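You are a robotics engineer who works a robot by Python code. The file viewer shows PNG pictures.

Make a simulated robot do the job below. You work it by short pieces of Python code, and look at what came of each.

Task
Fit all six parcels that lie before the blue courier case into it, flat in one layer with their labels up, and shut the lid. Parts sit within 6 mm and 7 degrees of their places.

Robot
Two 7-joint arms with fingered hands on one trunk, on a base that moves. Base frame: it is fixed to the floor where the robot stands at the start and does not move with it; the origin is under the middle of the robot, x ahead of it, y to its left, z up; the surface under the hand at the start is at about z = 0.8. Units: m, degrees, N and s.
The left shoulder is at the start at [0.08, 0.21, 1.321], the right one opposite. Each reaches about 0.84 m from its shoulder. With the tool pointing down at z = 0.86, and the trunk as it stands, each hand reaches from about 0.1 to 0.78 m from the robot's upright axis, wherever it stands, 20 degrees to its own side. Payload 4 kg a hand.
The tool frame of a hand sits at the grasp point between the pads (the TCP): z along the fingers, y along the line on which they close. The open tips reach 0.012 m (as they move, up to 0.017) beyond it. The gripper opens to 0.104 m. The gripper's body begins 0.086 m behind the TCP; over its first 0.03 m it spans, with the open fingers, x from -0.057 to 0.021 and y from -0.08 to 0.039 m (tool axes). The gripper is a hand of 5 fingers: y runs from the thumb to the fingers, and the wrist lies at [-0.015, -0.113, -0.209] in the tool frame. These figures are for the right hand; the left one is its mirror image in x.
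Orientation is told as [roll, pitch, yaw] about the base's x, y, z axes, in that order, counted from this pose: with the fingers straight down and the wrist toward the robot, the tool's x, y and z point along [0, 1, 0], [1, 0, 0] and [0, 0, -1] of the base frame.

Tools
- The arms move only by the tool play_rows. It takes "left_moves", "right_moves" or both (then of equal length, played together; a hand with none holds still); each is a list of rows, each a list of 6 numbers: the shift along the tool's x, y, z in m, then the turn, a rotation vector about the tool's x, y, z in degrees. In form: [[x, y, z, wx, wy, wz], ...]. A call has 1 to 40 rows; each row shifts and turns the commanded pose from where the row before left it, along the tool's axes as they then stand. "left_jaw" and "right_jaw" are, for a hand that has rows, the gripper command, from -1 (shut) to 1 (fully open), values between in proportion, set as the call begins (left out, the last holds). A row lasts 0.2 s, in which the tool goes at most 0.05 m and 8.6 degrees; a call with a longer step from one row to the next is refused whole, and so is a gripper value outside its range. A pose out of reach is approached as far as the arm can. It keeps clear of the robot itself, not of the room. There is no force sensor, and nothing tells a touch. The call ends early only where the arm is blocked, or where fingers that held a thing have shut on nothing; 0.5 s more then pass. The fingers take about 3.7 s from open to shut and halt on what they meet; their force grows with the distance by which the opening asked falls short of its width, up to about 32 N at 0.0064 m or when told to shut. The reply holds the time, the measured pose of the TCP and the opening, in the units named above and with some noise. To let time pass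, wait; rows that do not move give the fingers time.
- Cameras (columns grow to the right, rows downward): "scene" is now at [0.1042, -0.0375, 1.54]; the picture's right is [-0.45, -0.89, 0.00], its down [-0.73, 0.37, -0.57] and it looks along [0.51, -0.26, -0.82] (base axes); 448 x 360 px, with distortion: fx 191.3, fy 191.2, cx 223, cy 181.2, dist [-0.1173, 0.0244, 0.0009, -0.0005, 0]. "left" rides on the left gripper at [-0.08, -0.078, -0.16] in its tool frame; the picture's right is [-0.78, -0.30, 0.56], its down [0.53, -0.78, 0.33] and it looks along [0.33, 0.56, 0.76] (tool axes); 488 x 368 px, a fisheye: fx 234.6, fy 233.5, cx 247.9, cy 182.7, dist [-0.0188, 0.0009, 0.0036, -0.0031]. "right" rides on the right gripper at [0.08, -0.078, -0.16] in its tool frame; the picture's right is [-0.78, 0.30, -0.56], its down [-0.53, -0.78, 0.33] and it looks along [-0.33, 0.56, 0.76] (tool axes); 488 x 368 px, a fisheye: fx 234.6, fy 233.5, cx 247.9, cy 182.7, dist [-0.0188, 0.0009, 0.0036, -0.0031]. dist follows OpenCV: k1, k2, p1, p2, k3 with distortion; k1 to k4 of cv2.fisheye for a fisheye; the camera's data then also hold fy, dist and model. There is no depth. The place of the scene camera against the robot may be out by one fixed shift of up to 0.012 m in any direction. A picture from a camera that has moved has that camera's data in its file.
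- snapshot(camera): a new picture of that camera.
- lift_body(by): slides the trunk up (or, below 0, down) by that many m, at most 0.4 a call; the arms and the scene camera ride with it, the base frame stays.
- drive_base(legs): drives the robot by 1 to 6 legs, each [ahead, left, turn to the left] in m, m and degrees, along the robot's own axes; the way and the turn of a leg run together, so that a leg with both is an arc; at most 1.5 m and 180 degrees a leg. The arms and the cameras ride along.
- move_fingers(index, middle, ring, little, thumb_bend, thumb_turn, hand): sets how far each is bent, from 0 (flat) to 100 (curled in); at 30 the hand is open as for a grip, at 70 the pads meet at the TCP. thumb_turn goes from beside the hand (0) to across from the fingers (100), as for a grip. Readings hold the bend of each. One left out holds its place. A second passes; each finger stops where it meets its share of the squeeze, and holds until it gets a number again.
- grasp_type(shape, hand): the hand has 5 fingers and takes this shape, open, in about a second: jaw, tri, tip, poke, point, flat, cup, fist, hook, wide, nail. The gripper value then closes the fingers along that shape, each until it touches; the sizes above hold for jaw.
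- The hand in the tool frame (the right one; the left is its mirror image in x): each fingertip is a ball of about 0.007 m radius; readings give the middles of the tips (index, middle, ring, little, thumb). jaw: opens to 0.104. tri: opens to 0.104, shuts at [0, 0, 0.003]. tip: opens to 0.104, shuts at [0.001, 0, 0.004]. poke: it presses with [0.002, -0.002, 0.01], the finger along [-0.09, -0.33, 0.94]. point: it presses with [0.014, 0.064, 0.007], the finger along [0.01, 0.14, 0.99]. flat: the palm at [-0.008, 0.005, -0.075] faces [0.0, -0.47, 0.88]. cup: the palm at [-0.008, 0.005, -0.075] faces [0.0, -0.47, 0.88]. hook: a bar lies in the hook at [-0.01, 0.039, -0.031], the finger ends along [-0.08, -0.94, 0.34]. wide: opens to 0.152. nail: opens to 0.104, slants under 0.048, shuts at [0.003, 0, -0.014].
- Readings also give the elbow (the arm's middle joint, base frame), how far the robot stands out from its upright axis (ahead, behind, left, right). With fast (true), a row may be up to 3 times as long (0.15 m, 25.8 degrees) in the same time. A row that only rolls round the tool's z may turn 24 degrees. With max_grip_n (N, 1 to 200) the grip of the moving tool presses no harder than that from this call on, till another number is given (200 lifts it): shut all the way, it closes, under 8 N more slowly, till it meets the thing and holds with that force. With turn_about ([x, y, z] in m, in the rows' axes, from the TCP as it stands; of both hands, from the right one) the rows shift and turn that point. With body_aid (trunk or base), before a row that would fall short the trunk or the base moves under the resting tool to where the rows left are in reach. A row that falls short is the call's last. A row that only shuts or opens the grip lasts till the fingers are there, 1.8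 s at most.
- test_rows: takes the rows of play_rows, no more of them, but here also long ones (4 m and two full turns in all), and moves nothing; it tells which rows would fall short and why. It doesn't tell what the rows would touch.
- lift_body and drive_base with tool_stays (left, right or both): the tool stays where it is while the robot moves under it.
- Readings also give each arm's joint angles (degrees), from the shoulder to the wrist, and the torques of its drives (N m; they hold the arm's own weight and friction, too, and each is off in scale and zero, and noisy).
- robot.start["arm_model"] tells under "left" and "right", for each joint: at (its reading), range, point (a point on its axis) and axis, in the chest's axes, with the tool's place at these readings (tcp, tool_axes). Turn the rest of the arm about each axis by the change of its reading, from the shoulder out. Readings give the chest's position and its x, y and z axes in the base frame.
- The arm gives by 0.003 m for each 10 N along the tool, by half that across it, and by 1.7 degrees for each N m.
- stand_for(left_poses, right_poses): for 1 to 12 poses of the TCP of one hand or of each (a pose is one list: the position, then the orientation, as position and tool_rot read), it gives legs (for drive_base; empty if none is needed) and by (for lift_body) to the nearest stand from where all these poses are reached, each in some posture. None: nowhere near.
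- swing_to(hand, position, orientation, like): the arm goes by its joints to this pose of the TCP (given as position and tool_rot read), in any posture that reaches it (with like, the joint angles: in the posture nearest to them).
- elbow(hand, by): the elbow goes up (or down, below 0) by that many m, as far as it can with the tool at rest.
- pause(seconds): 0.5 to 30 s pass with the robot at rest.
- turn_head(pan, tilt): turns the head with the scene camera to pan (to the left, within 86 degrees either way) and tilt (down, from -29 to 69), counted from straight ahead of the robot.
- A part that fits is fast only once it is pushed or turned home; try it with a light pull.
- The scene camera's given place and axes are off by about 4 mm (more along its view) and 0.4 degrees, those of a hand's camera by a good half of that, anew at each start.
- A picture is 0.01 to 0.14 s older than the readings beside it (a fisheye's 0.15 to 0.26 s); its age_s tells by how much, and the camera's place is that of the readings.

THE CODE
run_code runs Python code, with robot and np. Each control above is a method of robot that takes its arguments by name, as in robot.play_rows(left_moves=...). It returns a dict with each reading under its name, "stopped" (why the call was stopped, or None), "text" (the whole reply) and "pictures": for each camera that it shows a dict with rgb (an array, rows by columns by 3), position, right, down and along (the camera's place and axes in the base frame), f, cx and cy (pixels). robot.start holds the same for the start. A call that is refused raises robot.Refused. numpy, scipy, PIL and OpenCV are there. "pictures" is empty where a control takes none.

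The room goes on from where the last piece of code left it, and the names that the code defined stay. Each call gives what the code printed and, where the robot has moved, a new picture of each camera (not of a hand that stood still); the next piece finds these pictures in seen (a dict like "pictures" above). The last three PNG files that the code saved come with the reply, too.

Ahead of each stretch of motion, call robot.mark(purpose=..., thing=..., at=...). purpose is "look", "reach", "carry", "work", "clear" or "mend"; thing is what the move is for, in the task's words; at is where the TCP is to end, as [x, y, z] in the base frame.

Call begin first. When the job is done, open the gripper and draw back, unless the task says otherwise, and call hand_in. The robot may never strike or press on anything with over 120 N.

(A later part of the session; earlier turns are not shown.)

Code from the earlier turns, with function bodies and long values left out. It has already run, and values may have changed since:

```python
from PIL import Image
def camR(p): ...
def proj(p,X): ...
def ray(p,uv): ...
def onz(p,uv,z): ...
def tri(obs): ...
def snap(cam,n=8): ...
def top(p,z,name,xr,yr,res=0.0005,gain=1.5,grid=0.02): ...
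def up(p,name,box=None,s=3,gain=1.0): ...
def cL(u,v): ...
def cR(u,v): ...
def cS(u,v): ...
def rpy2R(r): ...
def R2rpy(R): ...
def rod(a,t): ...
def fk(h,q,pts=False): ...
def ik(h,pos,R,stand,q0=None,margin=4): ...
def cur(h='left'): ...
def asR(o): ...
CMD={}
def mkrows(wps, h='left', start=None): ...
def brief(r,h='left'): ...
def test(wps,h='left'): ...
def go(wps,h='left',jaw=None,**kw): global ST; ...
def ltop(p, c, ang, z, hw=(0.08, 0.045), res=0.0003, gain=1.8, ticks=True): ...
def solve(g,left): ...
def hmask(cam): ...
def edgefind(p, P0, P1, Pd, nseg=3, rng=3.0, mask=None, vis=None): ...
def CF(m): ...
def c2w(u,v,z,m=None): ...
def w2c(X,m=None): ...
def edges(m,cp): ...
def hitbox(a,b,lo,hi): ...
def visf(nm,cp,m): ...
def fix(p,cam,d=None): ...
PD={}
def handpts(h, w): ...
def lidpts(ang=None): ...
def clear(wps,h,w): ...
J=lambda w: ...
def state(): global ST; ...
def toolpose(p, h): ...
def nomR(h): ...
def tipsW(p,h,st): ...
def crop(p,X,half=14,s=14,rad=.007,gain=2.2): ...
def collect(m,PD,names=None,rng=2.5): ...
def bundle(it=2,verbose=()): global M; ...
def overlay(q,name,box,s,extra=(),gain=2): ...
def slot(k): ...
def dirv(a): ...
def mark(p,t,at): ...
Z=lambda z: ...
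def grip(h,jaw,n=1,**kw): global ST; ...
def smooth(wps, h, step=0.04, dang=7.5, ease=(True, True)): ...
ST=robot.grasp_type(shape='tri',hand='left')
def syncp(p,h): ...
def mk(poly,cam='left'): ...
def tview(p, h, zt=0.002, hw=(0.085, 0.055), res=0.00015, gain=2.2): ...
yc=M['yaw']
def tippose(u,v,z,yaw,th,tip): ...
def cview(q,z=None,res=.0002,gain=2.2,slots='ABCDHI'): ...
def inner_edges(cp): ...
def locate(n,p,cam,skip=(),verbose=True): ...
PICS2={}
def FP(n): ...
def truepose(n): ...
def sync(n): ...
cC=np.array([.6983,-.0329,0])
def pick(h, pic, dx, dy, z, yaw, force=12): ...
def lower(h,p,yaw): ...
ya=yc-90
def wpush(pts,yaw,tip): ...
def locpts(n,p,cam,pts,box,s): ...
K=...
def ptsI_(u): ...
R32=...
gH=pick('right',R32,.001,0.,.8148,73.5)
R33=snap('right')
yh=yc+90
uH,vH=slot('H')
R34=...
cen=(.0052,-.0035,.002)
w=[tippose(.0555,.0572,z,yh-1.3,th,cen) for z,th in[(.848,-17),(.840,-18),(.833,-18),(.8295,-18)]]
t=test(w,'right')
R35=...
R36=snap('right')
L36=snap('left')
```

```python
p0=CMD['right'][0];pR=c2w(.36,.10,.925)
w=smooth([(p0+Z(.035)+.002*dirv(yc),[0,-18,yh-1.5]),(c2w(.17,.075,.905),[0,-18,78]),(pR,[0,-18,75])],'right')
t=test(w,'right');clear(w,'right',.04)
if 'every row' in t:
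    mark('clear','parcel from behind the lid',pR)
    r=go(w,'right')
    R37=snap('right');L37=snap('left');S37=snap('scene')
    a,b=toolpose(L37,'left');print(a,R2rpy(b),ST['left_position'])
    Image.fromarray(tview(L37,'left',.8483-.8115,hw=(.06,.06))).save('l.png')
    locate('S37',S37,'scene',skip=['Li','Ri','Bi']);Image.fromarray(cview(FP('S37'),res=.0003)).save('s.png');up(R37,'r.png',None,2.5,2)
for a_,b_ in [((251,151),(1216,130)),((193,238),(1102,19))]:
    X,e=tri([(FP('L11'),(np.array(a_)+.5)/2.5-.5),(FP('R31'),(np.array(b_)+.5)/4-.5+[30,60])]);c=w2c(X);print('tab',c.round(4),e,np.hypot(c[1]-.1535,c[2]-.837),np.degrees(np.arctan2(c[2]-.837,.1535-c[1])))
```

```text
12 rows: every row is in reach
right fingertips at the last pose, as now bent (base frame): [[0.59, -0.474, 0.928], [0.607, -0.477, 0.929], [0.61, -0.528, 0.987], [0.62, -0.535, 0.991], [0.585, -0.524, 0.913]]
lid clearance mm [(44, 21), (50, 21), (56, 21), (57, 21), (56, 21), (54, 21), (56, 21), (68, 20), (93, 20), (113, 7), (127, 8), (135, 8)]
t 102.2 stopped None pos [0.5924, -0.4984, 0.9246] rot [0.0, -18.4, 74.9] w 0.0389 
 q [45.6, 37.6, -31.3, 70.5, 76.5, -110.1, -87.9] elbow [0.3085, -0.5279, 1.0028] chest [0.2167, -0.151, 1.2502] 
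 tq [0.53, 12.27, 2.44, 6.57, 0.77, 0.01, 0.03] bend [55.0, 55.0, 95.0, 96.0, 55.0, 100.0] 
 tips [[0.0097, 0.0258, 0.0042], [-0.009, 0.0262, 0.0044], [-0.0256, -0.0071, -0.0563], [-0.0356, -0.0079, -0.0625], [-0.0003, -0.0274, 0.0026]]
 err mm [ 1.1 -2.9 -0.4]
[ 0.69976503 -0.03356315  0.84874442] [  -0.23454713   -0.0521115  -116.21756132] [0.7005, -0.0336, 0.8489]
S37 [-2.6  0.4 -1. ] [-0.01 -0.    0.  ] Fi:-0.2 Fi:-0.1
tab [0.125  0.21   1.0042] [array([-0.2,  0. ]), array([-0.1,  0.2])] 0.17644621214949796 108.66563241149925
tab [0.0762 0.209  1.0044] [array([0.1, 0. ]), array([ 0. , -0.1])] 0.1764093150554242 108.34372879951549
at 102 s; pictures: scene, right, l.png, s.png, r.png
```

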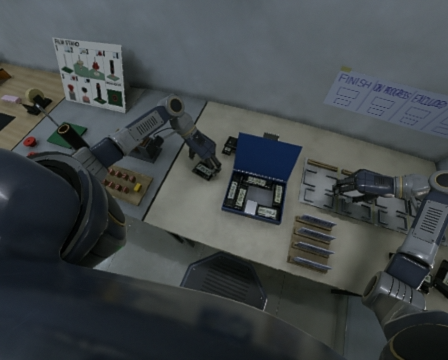

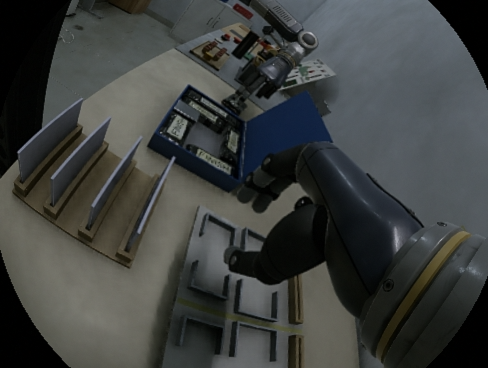

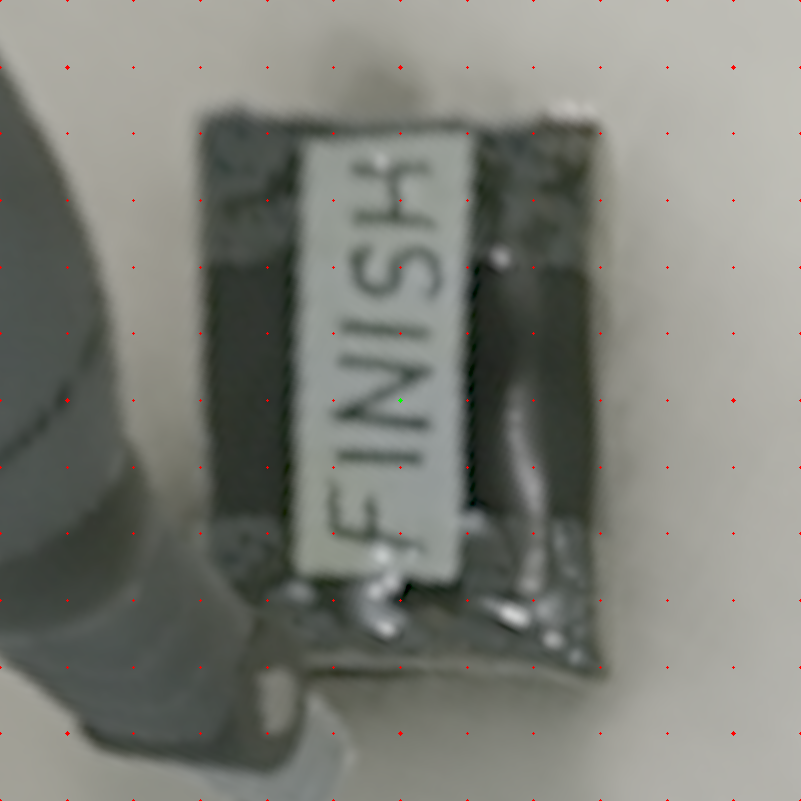

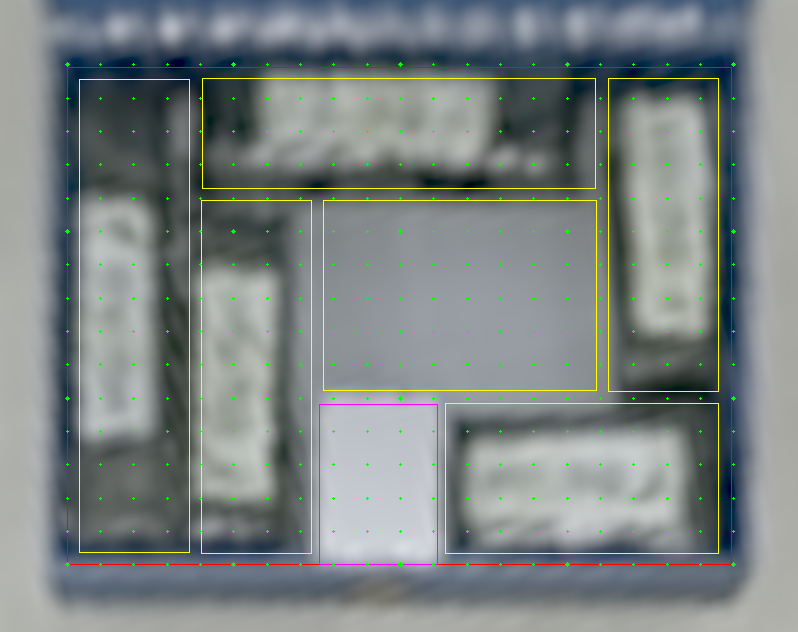

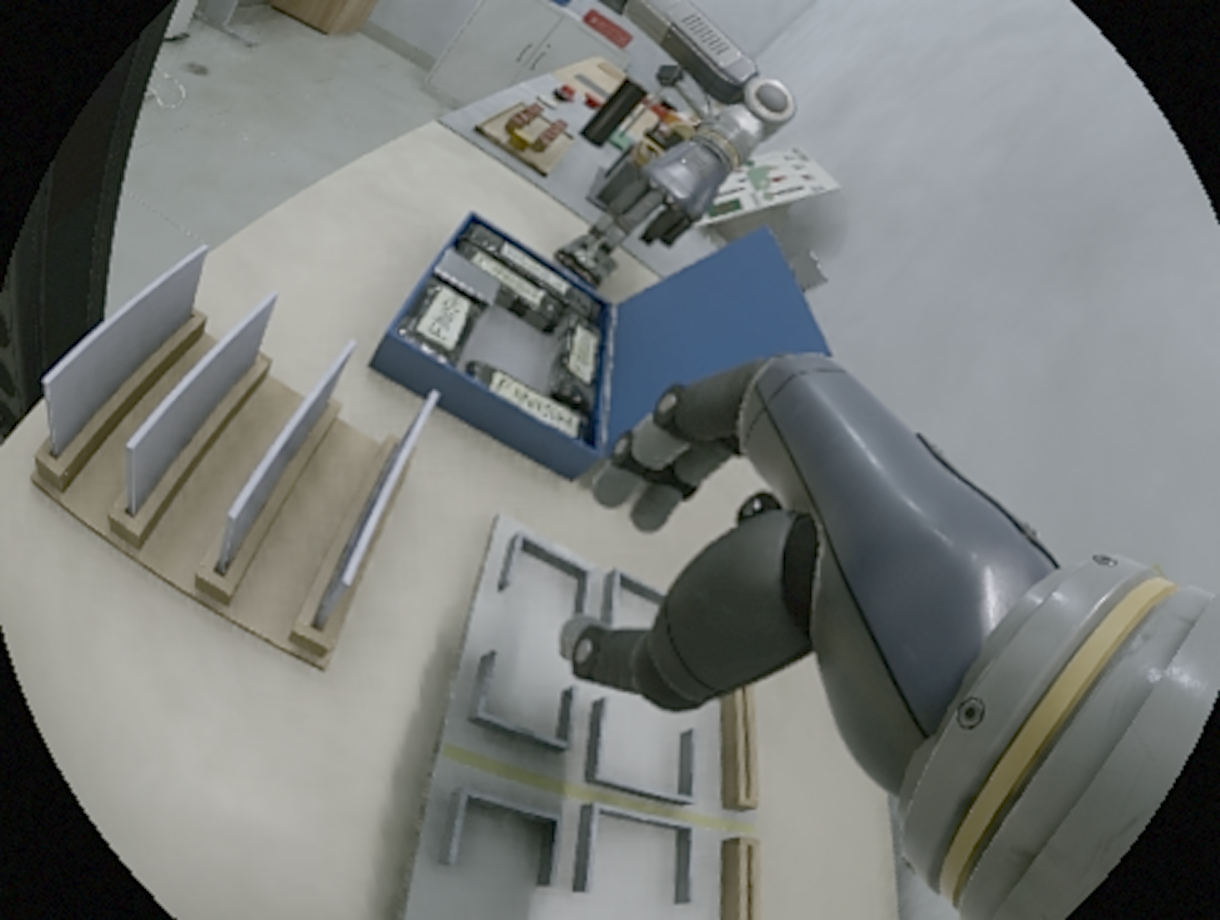

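```python
gC=pick('left',L37,.0005,.0005,.8148,-116.3)
L38=snap('left');print(toolpose(L38,'left')[0])
uC,vC=slot('C');print(uC,vC)
w=smooth([(gC+Z(.032),-115.5),(c2w(-.03,.095,.864),-106),(c2w(.05,.083,.862),-101),(c2w(uC,vC,.853),ya)],'left',step=.033)
t=test(w,'left');clear(w,'left',.078)
Image.fromarray(tview(L38,'left',.003,hw=(.06,.06))).save('l.png')
if .072<ST['left_grip_width']<.083 and 'every row' in t and ST['left_position'][2]<.8168:
    mark('carry','wide parcel',c2w(uC,vC,.835))
    r=go(w,'left')
    L39=snap('left');R39=snap('right');PICS2['L39']=(L39,'left');PD['L39']=np.zeros(6)
    Image.fromarray(np.hstack([tview(p,'left',.003,hw=(.06,.06)) for p in (L38,L39)])).save('l.png')
    overlay(FP('L39'),'s.png',(140,70,460,368),4);up(R39,'r.png',(130,40,330,210),6,2)
```

```text
sync mm [ 1.5 -0.7 -1.2]
t 103.4 stopped None pos [0.6992, -0.032, 0.8153] rot [-0.2, -0.1, -116.0] w 0.0942 
 q [59.7, 52.6, -86.5, 68.7, 91.1, -81.7, -95.7] elbow [0.5028, 0.2105, 1.0684] chest [0.2166, -0.151, 1.2502] 
 tq [0.44, 10.08, 3.52, 3.99, 0.78, -0.02, -0.13] bend [33.0, 32.0, 95.0, 96.0, 34.0, 98.0] 
 tips [[-0.0086, 0.0549, 0.004], [0.0094, 0.0565, 0.0035], [0.025, -0.0069, -0.0563], [0.036, -0.0079, -0.0616], [-0.0005, -0.0567, 0.0027]]
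 err mm [0.1 1.8 0.5]
t 104.9 stopped None pos [0.6985, -0.0333, 0.8164] rot [-0.2, 0.2, -116.0] w 0.0757 
 q [59.7, 52.7, -86.5, 68.9, 91.0, -81.7, -95.5] elbow [0.5028, 0.2105, 1.0684] chest [0.2164, -0.1511, 1.2502] 
 tq [0.32, 10.0, 3.17, 3.61, 0.66, 0.0, -0.15] bend [40.0, 40.0, 99.0, 100.0, 42.0, 99.0] 
 tips [[-0.0088, 0.0455, 0.0034], [0.0095, 0.0476, 0.0042], [0.0249, -0.0073, -0.0611], [0.0359, -0.007, -0.0672], [0.0, -0.0465, 0.0033]]
[ 0.7000531  -0.03215326  0.8160151 ]
0.11787770079863444 0.08075216382265983
12 rows: every row is in reach
left fingertips at the last pose, as now bent (base frame): [[0.594, -0.296, 0.85], [0.612, -0.3, 0.85], [0.637, -0.249, 0.915], [0.647, -0.251, 0.921], [0.618, -0.207, 0.851]]
lid clearance mm [(48, 8), (51, 8), (45, 20), (29, 20), (25, 20), (26, 21), (30, 21), (32, 21), (33, 21), (33, 21), (32, 21), (32, 21)]
t 106.0 stopped stopped in row 4 (left hand): the held thing left the tool; the commanded pose is now the measured one pos [0.6843, -0.0516, 0.859] rot [-0.3, 0.3, -112.5] w 0.0582 
 q [62.9, 54.3, -86.9, 80.2, 90.8, -81.4, -83.6] elbow [0.4984, 0.223, 1.0715] chest [0.2162, -0.1513, 1.2505] 
 tq [0.49, 9.38, 3.76, 3.77, 0.88, 0.06, -0.15] bend [47.0, 47.0, 95.0, 96.0, 47.0, 100.0] 
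 tips [[-0.0083, 0.0365, 0.0039], [0.0086, 0.037, 0.0032], [0.0238, -0.0073, -0.0561], [0.0366, -0.0094, -0.0615], [-0.0001, -0.0343, 0.0032]]
 err mm [ 73.1 201.8   6. ]
at 108 s; pictures: scene, left, l.png, s.png, r.png
```

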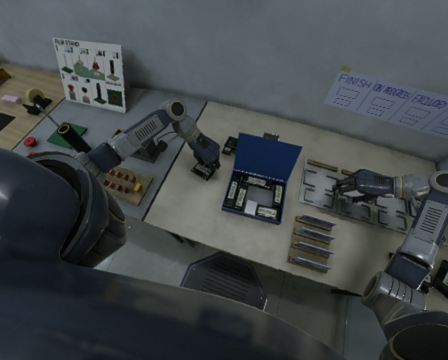

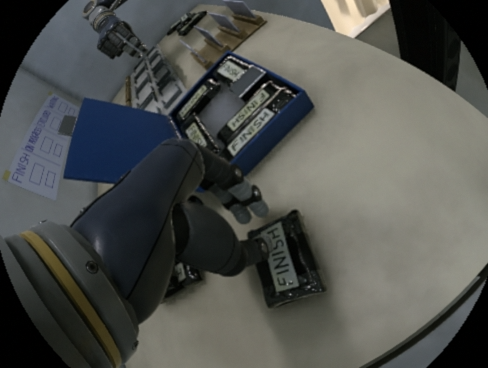

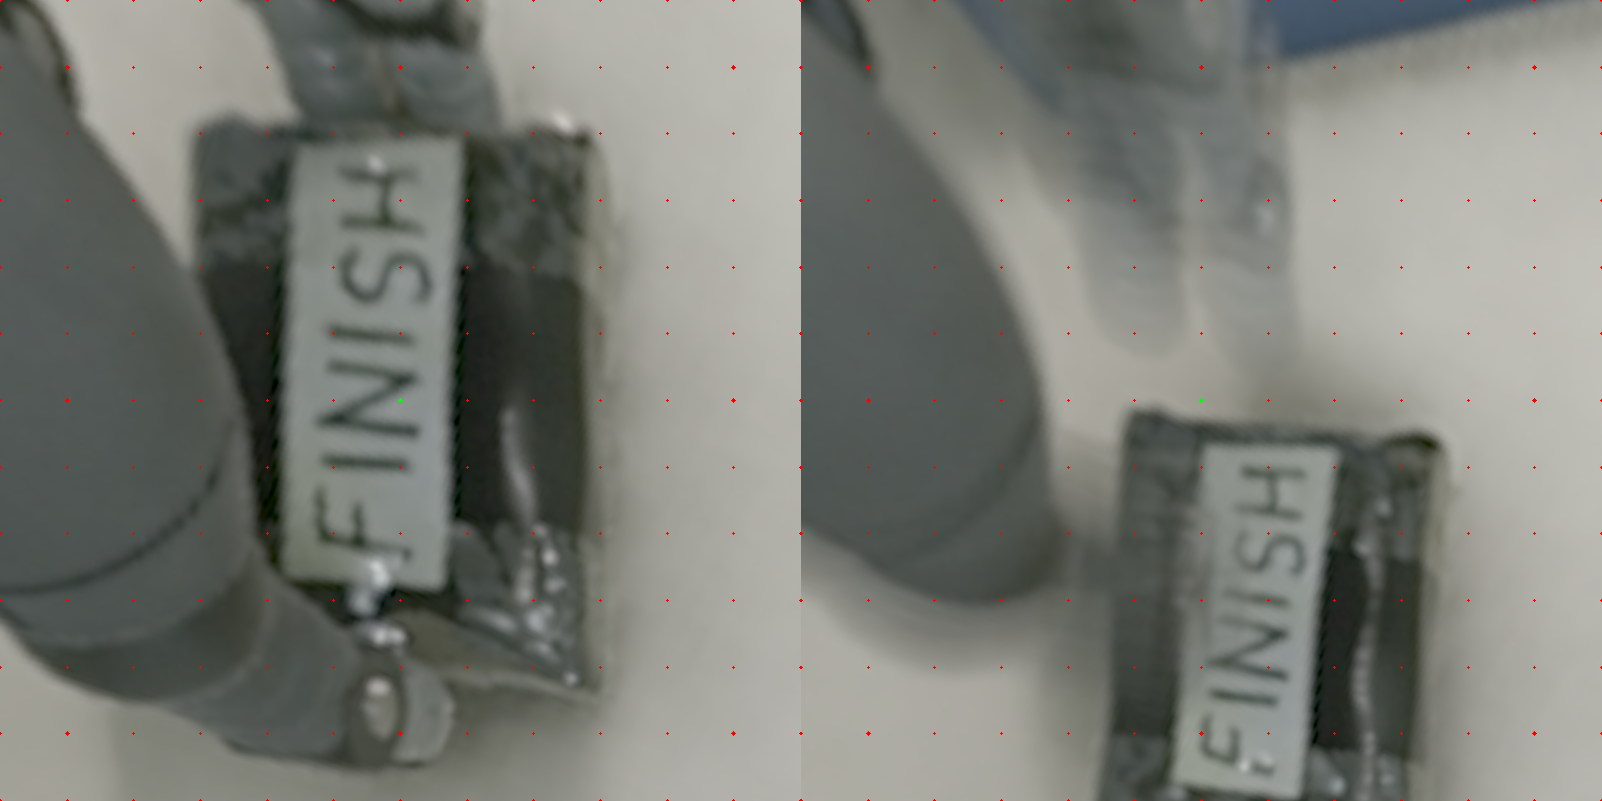

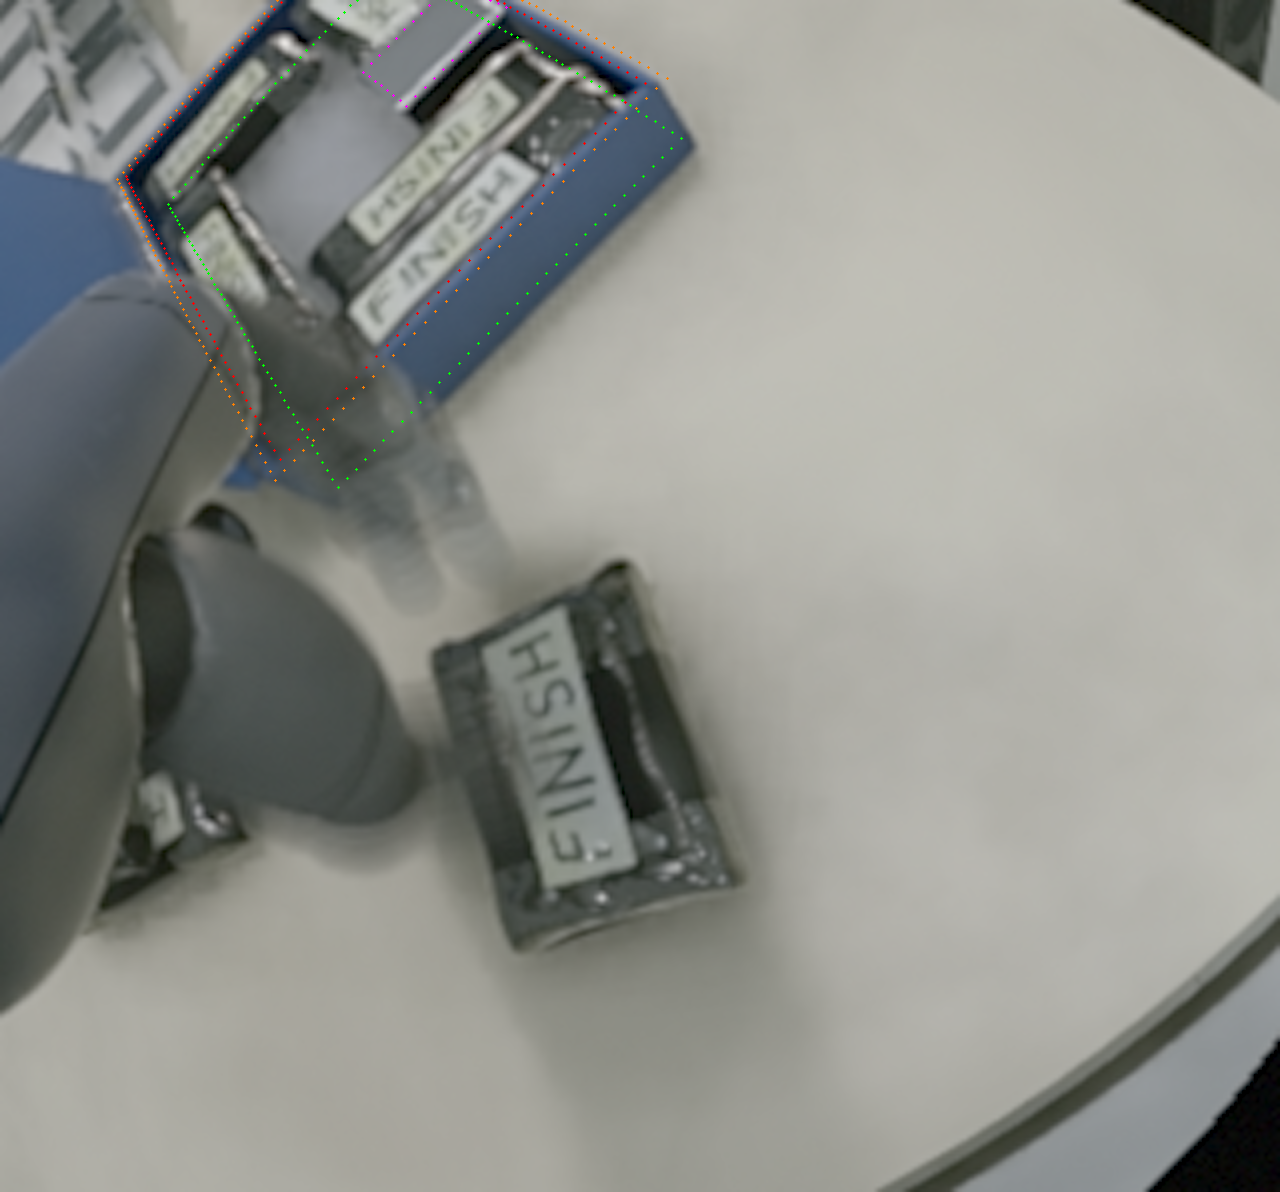

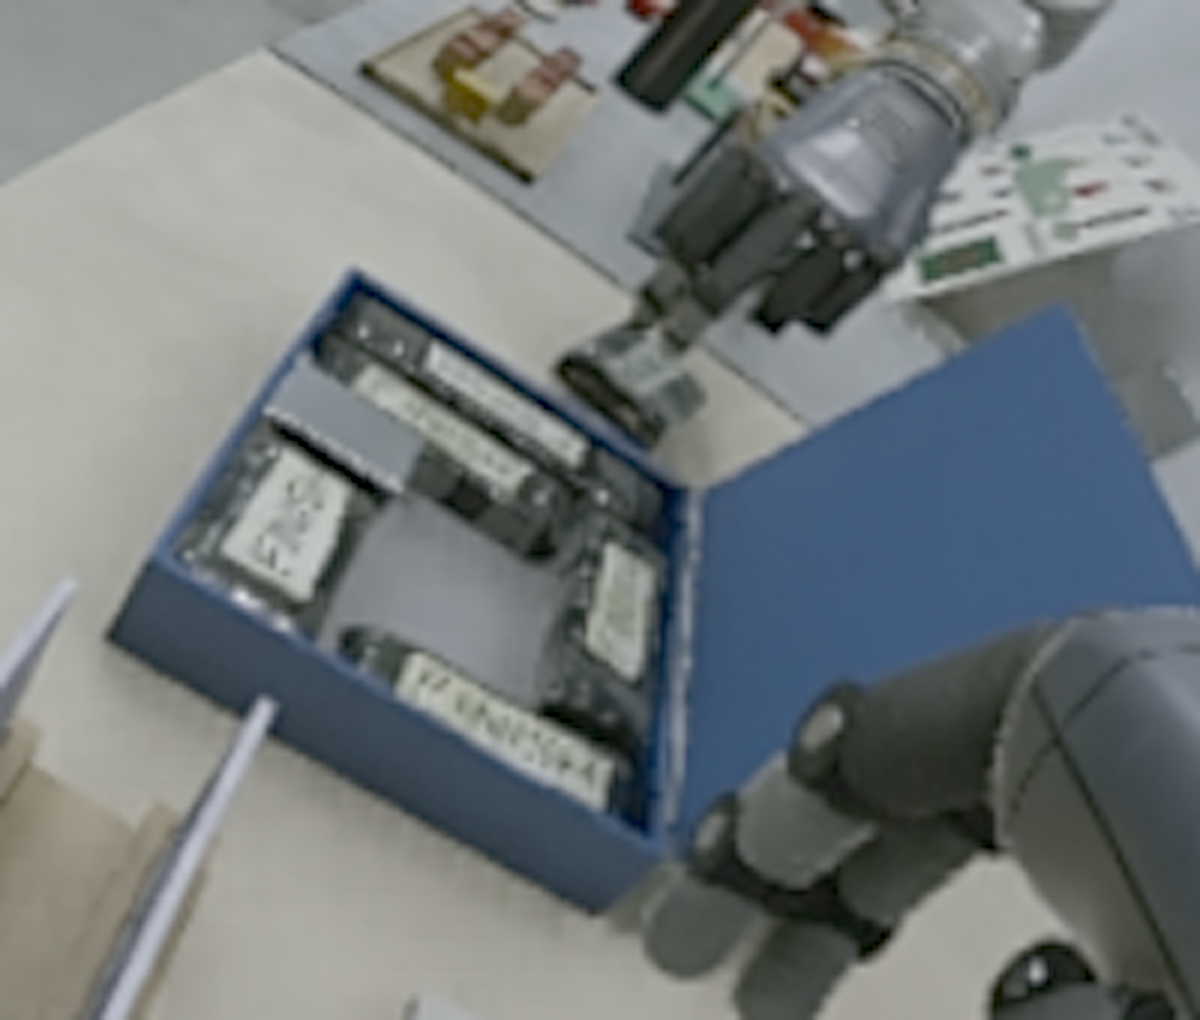

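```python
L40=snap('left');a,b=toolpose(L40,'left');print(a,R2rpy(b))
Image.fromarray(ltop(fix(L40,'left'),cC,63.7,.8115,(.06,.045),.0002)).save('s.png')
CMD['left']=(a,rpy2R([-.3,.3,-112.5]))
gC=cC+.004*dirv(-116.3)
w=smooth([(gC+Z(.85),-27)],'left')
t=test(w+[(gC+Z(.8135),-27)],'left');clear(w,'left',.078)
if 'every row' in t:
    mark('mend','wide parcel',gC+Z(.8135))
    r=go(w,'left',jaw=J(.079))
    L41=snap('left',4);L41=snap('left');a,b=toolpose(L41,'left');print(a,R2rpy(b))
    Image.fromarray(tview(L41,'left',a[2]-.8115,hw=(.06,.06))).save('l.png')
```

```text
[ 0.68533322 -0.05202456  0.85672546] [  -0.33103082    0.16088195 -112.52697384]
16 rows: every row is in reach
left fingertips at the last pose, as now bent (base frame): [[0.698, -0.047, 0.81], [0.709, -0.032, 0.811], [0.7, -0.01, 0.871], [0.703, 0.001, 0.876], [0.683, -0.03, 0.812]]
lid clearance mm [(39, 20), (41, 7), (38, 8), (35, 8), (34, 8), (35, 8), (37, 2), (37, 2), (40, 2), (44, 2), (50, 3), (57, 3), (62, 3), (66, 3), (69, 3)]
t 111.2 stopped None pos [0.6947, -0.0365, 0.8523] rot [-0.2, -0.1, -27.1] w 0.0781 
 q [97.9, 27.9, -103.5, 109.1, 26.8, -63.5, 1.3] elbow [0.3465, 0.1762, 0.9889] chest [0.2154, -0.1507, 1.2507] 
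 tq [-0.01, 3.33, 2.51, 6.7, -0.11, 0.74, -0.05] bend [39.0, 40.0, 95.0, 96.0, 41.0, 99.0] 
 tips [[-0.0089, 0.0458, 0.0037], [0.0087, 0.0473, 0.0048], [0.0249, -0.0065, -0.0564], [0.0364, -0.0087, -0.0608], [0.0001, -0.0467, 0.0028]]
 err mm [-1.8 -0.   2.3]
[ 0.69440508 -0.03691598  0.85199641] [ -0.01211749  -0.15546548 -27.03025353]
at 111 s; pictures: scene, left, s.png, l.png
```

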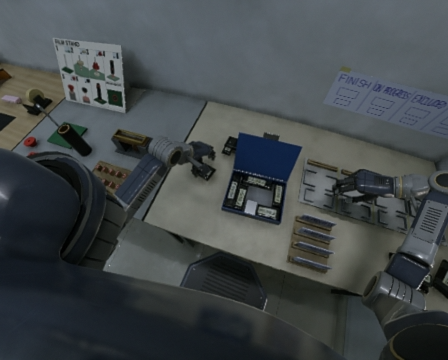

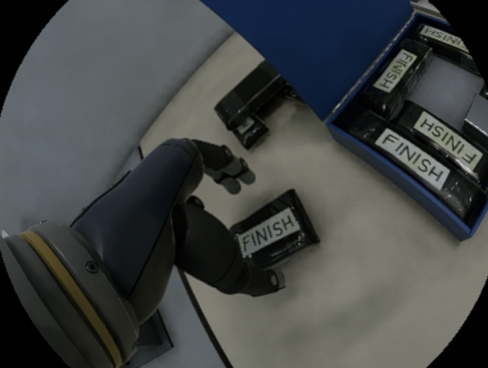

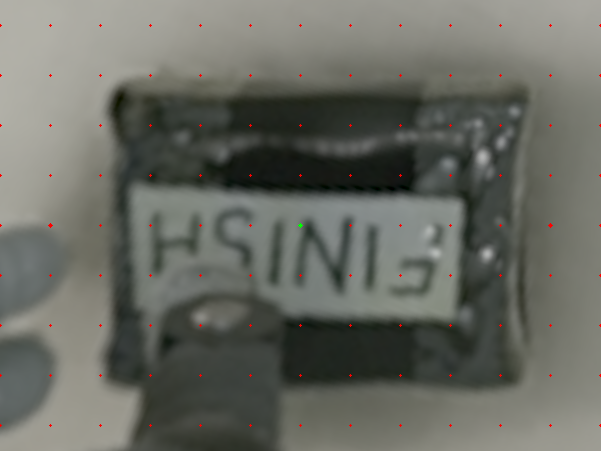

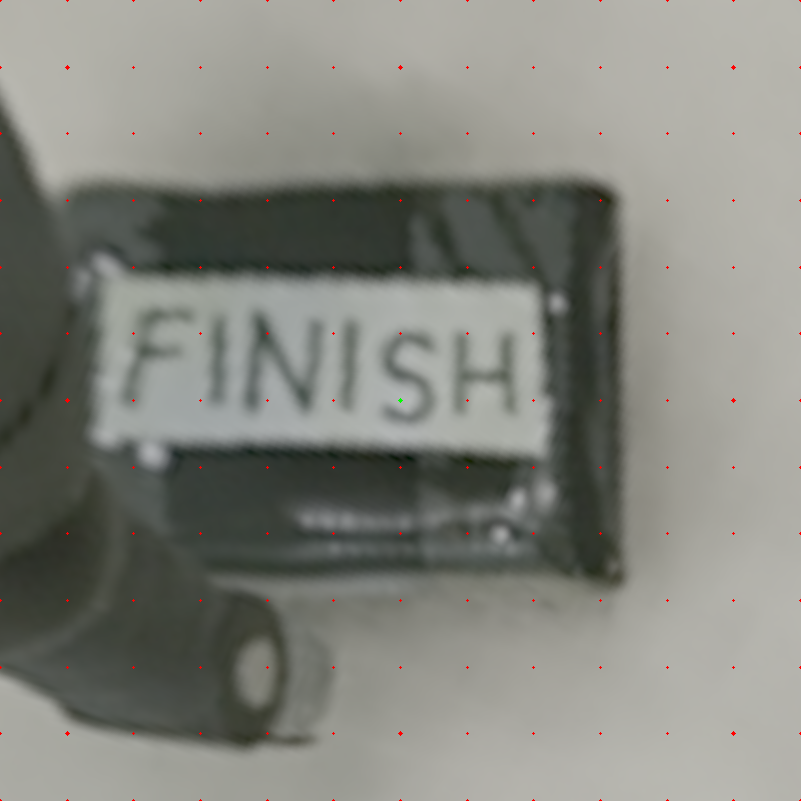

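```python
gC=pick('left',L41,-.0045,.003,.8132,-27)
L42=snap('left');print(toolpose(L42,'left')[0])
w=smooth([(gC+Z(.032),-26),(c2w(-.04,.09,.864),-17),(c2w(.05,.081,.862),-11),(c2w(uC+.0035,vC,.853),yc)],'left',step=.033)
t=test(w,'left');clear(w,'left',.053)
Image.fromarray(tview(L42,'left',.003,hw=(.06,.06))).save('l.png')
if .048<ST['left_grip_width']<.058 and 'every row' in t and ST['left_position'][2]<.8157:
    mark('carry','wide parcel',c2w(uC+.0035,vC,.835))
    r=go(w,'left')
    L43=snap('left');R43=snap('right');PICS2['L43']=(L43,'left');PD['L43']=np.zeros(6)
    Image.fromarray(np.hstack([tview(p,'left',.002,hw=(.06,.06)) for p in (L42,L43)])).save('l.png')
    overlay(FP('L43'),'s.png',(120,70,440,368),4);up(R43,'r.png',(130,40,330,210),6,2)
```

```text
sync mm [-2.1 -0.4  2.1]
t 112.3 stopped None pos [0.6991, -0.0325, 0.8125] rot [-0.1, -0.1, -27.2] w 0.0788 
 q [95.8, 34.1, -109.7, 102.5, 27.6, -52.7, 7.1] elbow [0.3581, 0.2059, 1.0056] chest [0.2154, -0.1506, 1.2505] 
 tq [1.02, 4.97, 2.3, 5.68, -0.15, 0.68, -0.06] bend [39.0, 39.0, 95.0, 96.0, 41.0, 99.0] 
 tips [[-0.0088, 0.0467, 0.0049], [0.0087, 0.0473, 0.0048], [0.0249, -0.0065, -0.0564], [0.0364, -0.0087, -0.0608], [0.0001, -0.0467, 0.0028]]
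 err mm [-0.   1.8 -0.7]
t 114.2 stopped None pos [0.699, -0.0323, 0.8121] rot [-0.1, -0.1, -27.2] w 0.0532 
 q [95.8, 34.0, -109.7, 102.5, 27.6, -52.7, 7.1] elbow [0.3558, 0.2055, 1.0071] chest [0.2154, -0.1506, 1.2504] 
 tq [0.68, 4.55, 2.4, 6.03, -0.1, 0.75, -0.11] bend [48.0, 49.0, 99.0, 100.0, 50.0, 100.0] 
 tips [[-0.008, 0.0354, 0.0032], [0.0093, 0.0351, 0.004], [0.0248, -0.0069, -0.0613], [0.036, -0.0086, -0.0665], [0.0001, -0.0334, 0.0028]]
[ 0.69954357 -0.03381658  0.81122972]
12 rows: every row is in reach
left fingertips at the last pose, as now bent (base frame): [[0.644, -0.269, 0.849], [0.647, -0.252, 0.849], [0.608, -0.23, 0.914], [0.609, -0.219, 0.92], [0.579, -0.25, 0.85]]
lid clearance mm [(73, 4), (73, 4), (64, 3), (45, 3), (31, 2), (26, 2), (27, 8), (28, 8), (29, 8), (28, 8), (27, 8), (26, 8)]
t 117.6 stopped None pos [0.611, -0.2544, 0.8507] rot [0.1, 0.0, -9.5] w 0.053 
 q [78.3, -15.1, -111.4, 101.3, -35.8, -75.8, 35.0] elbow [0.2963, -0.0239, 0.9615] chest [0.216, -0.153, 1.2498] 
 tq [0.17, -3.74, -1.13, 6.93, -0.47, 0.66, -0.06] bend [48.0, 49.0, 100.0, 100.0, 51.0, 100.0] 
 tips [[-0.0091, 0.0355, 0.0036], [0.0093, 0.0351, 0.004], [0.0248, -0.0041, -0.066], [0.0369, -0.0056, -0.0715], [0.0001, -0.0334, 0.0028]]
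 err mm [ 0.4  2.5 -2.3]
at 118 s; pictures: scene, left, l.png, s.png, r.png
```

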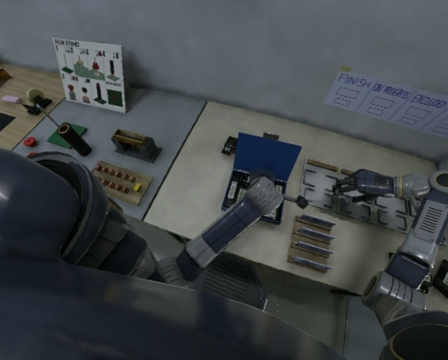

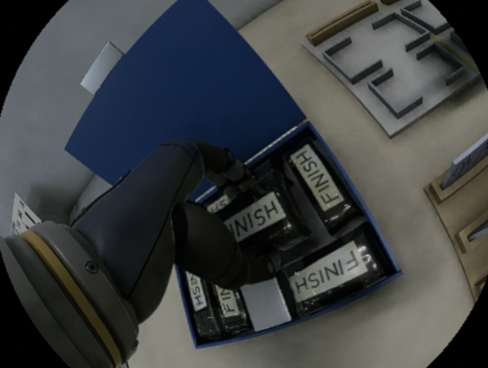

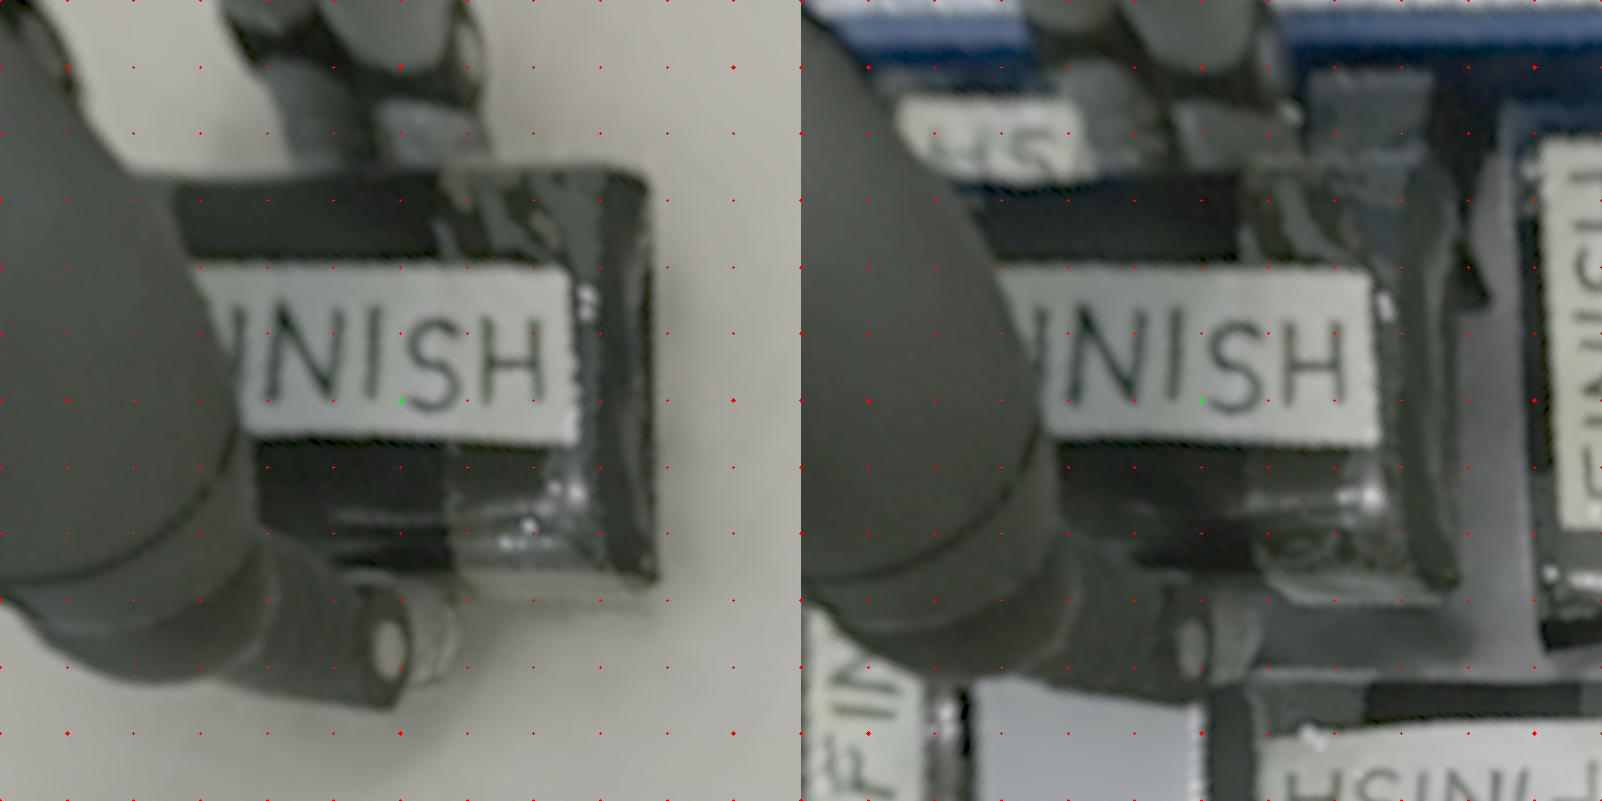

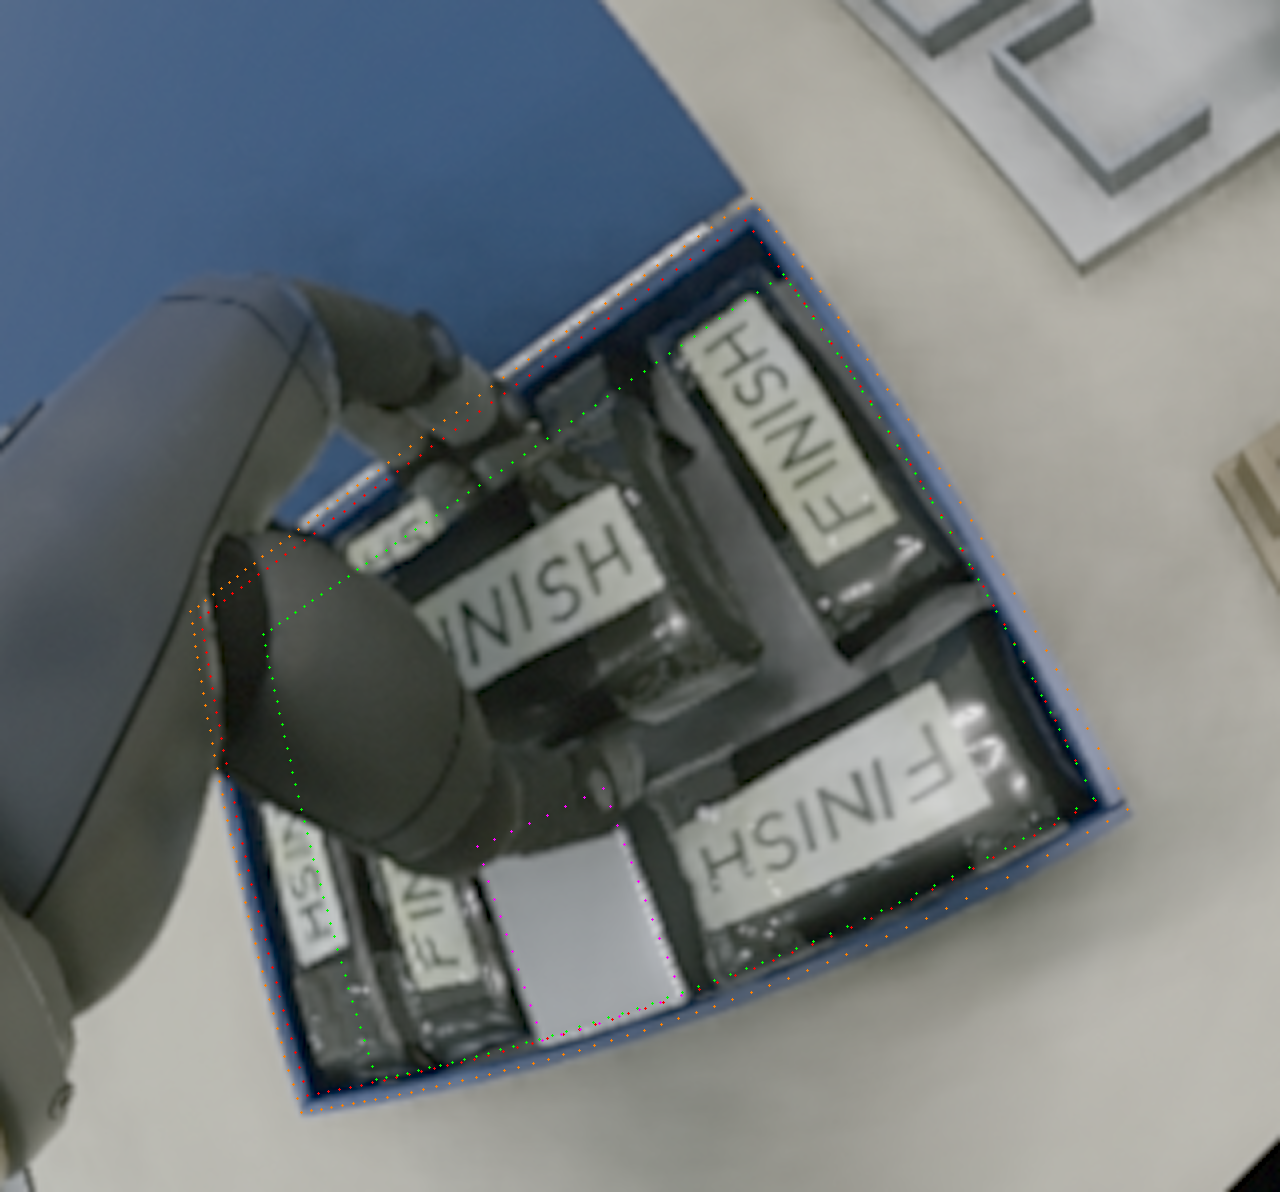

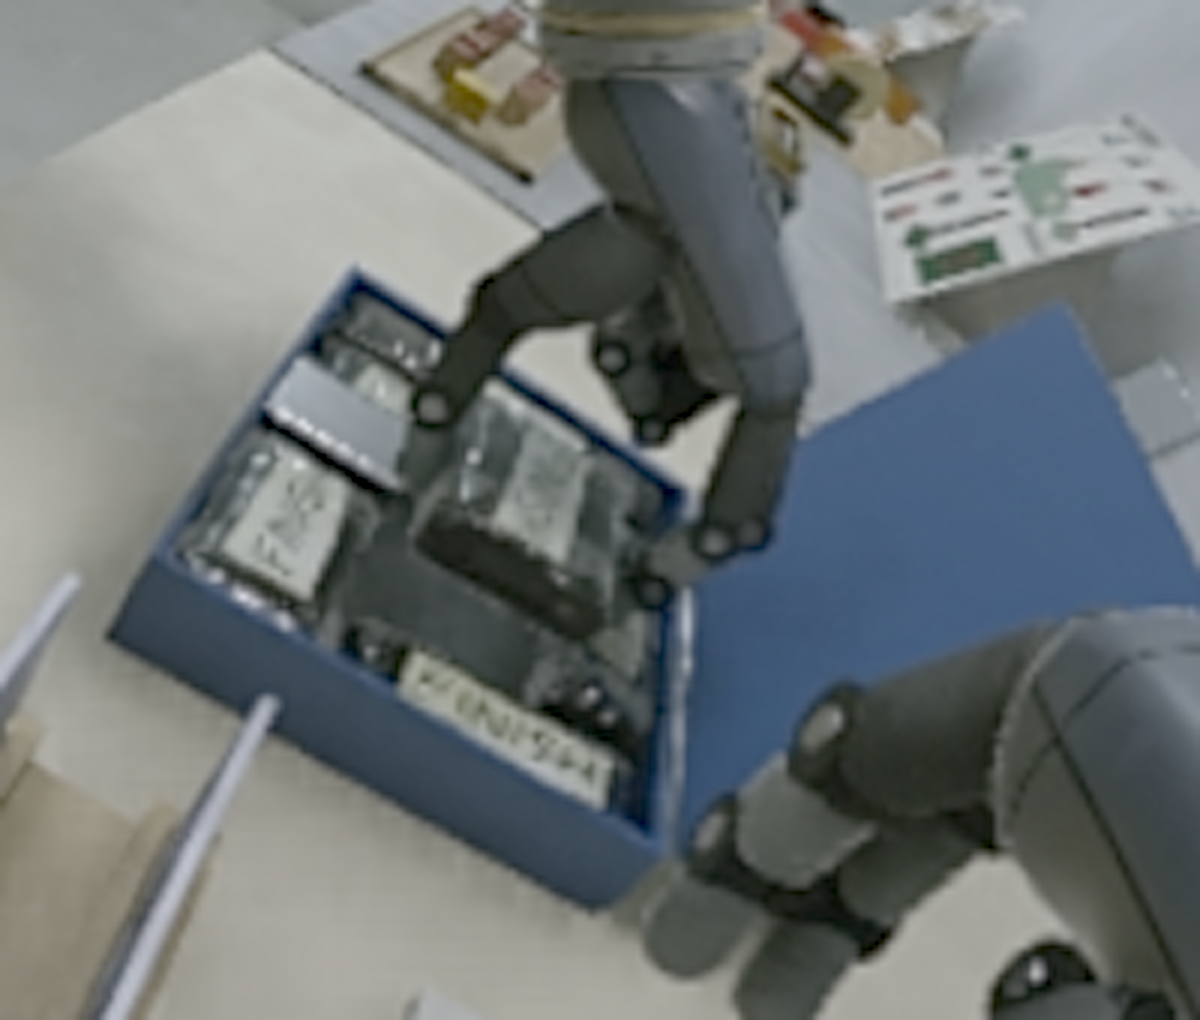

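```python
locpts('L43',L43,'left',[(K['00'],(537,1043)),(K['10'],(688,999)),(K['FLo'],(299,1115)),(K['FRo'],(1130,811)),(K['BRi'],(753,220))],(120,70),4)
Image.fromarray(cview(FP('L43'),.8185)).save('l.png')
sync('L43')
pC=c2w(.1212,.0805,.8338);ycc=yc-.6
w=[(pC+Z(.012),ycc),(pC+Z(.006),ycc),(pC+Z(.002),ycc),(pC,ycc)]
mark('carry','wide parcel',pC)
r=go(w,'left')
L44=snap('left');R44=snap('right');PICS2['L44']=(L44,'left');PD['L44']=np.zeros(6);print(w2c(truepose('L44')[0]))
overlay(FP('L44'),'s.png',(120,70,440,368),4);up(R44,'r.png',(130,40,330,210),6,2)
```

```text
[ 1.6  0.2 -1.1  0.   0.6 -0.2  0.2  0.1 -1.2 -0.1] TCP in case [0.1202 0.082  0.8505] [ 0.1  -0.   -9.52] cmd [0.1214 0.0808 0.853 ]
sync mm [ 1.4  1.  -2.5]
t 118.7 stopped None pos [0.6084, -0.2552, 0.8368] rot [0.1, 0.0, -9.5] w 0.0528 
 q [76.0, -13.1, -110.3, 99.4, -35.1, -74.0, 38.1] elbow [0.302, -0.0127, 0.9557] chest [0.2159, -0.1528, 1.2499] 
 tq [0.58, -3.78, -1.19, 5.22, -0.36, 0.48, -0.16] bend [49.0, 49.0, 100.0, 100.0, 51.0, 100.0] 
 tips [[-0.0091, 0.0355, 0.0036], [0.008, 0.0345, 0.0039], [0.0248, -0.0041, -0.066], [0.0369, -0.0056, -0.0715], [0.001, -0.0329, 0.0029]]
 err mm [-2.   1.5  3. ]
[0.12123422 0.08031086 0.83570888]
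at 119 s; pictures: scene, left, l.png, s.png, r.png
```

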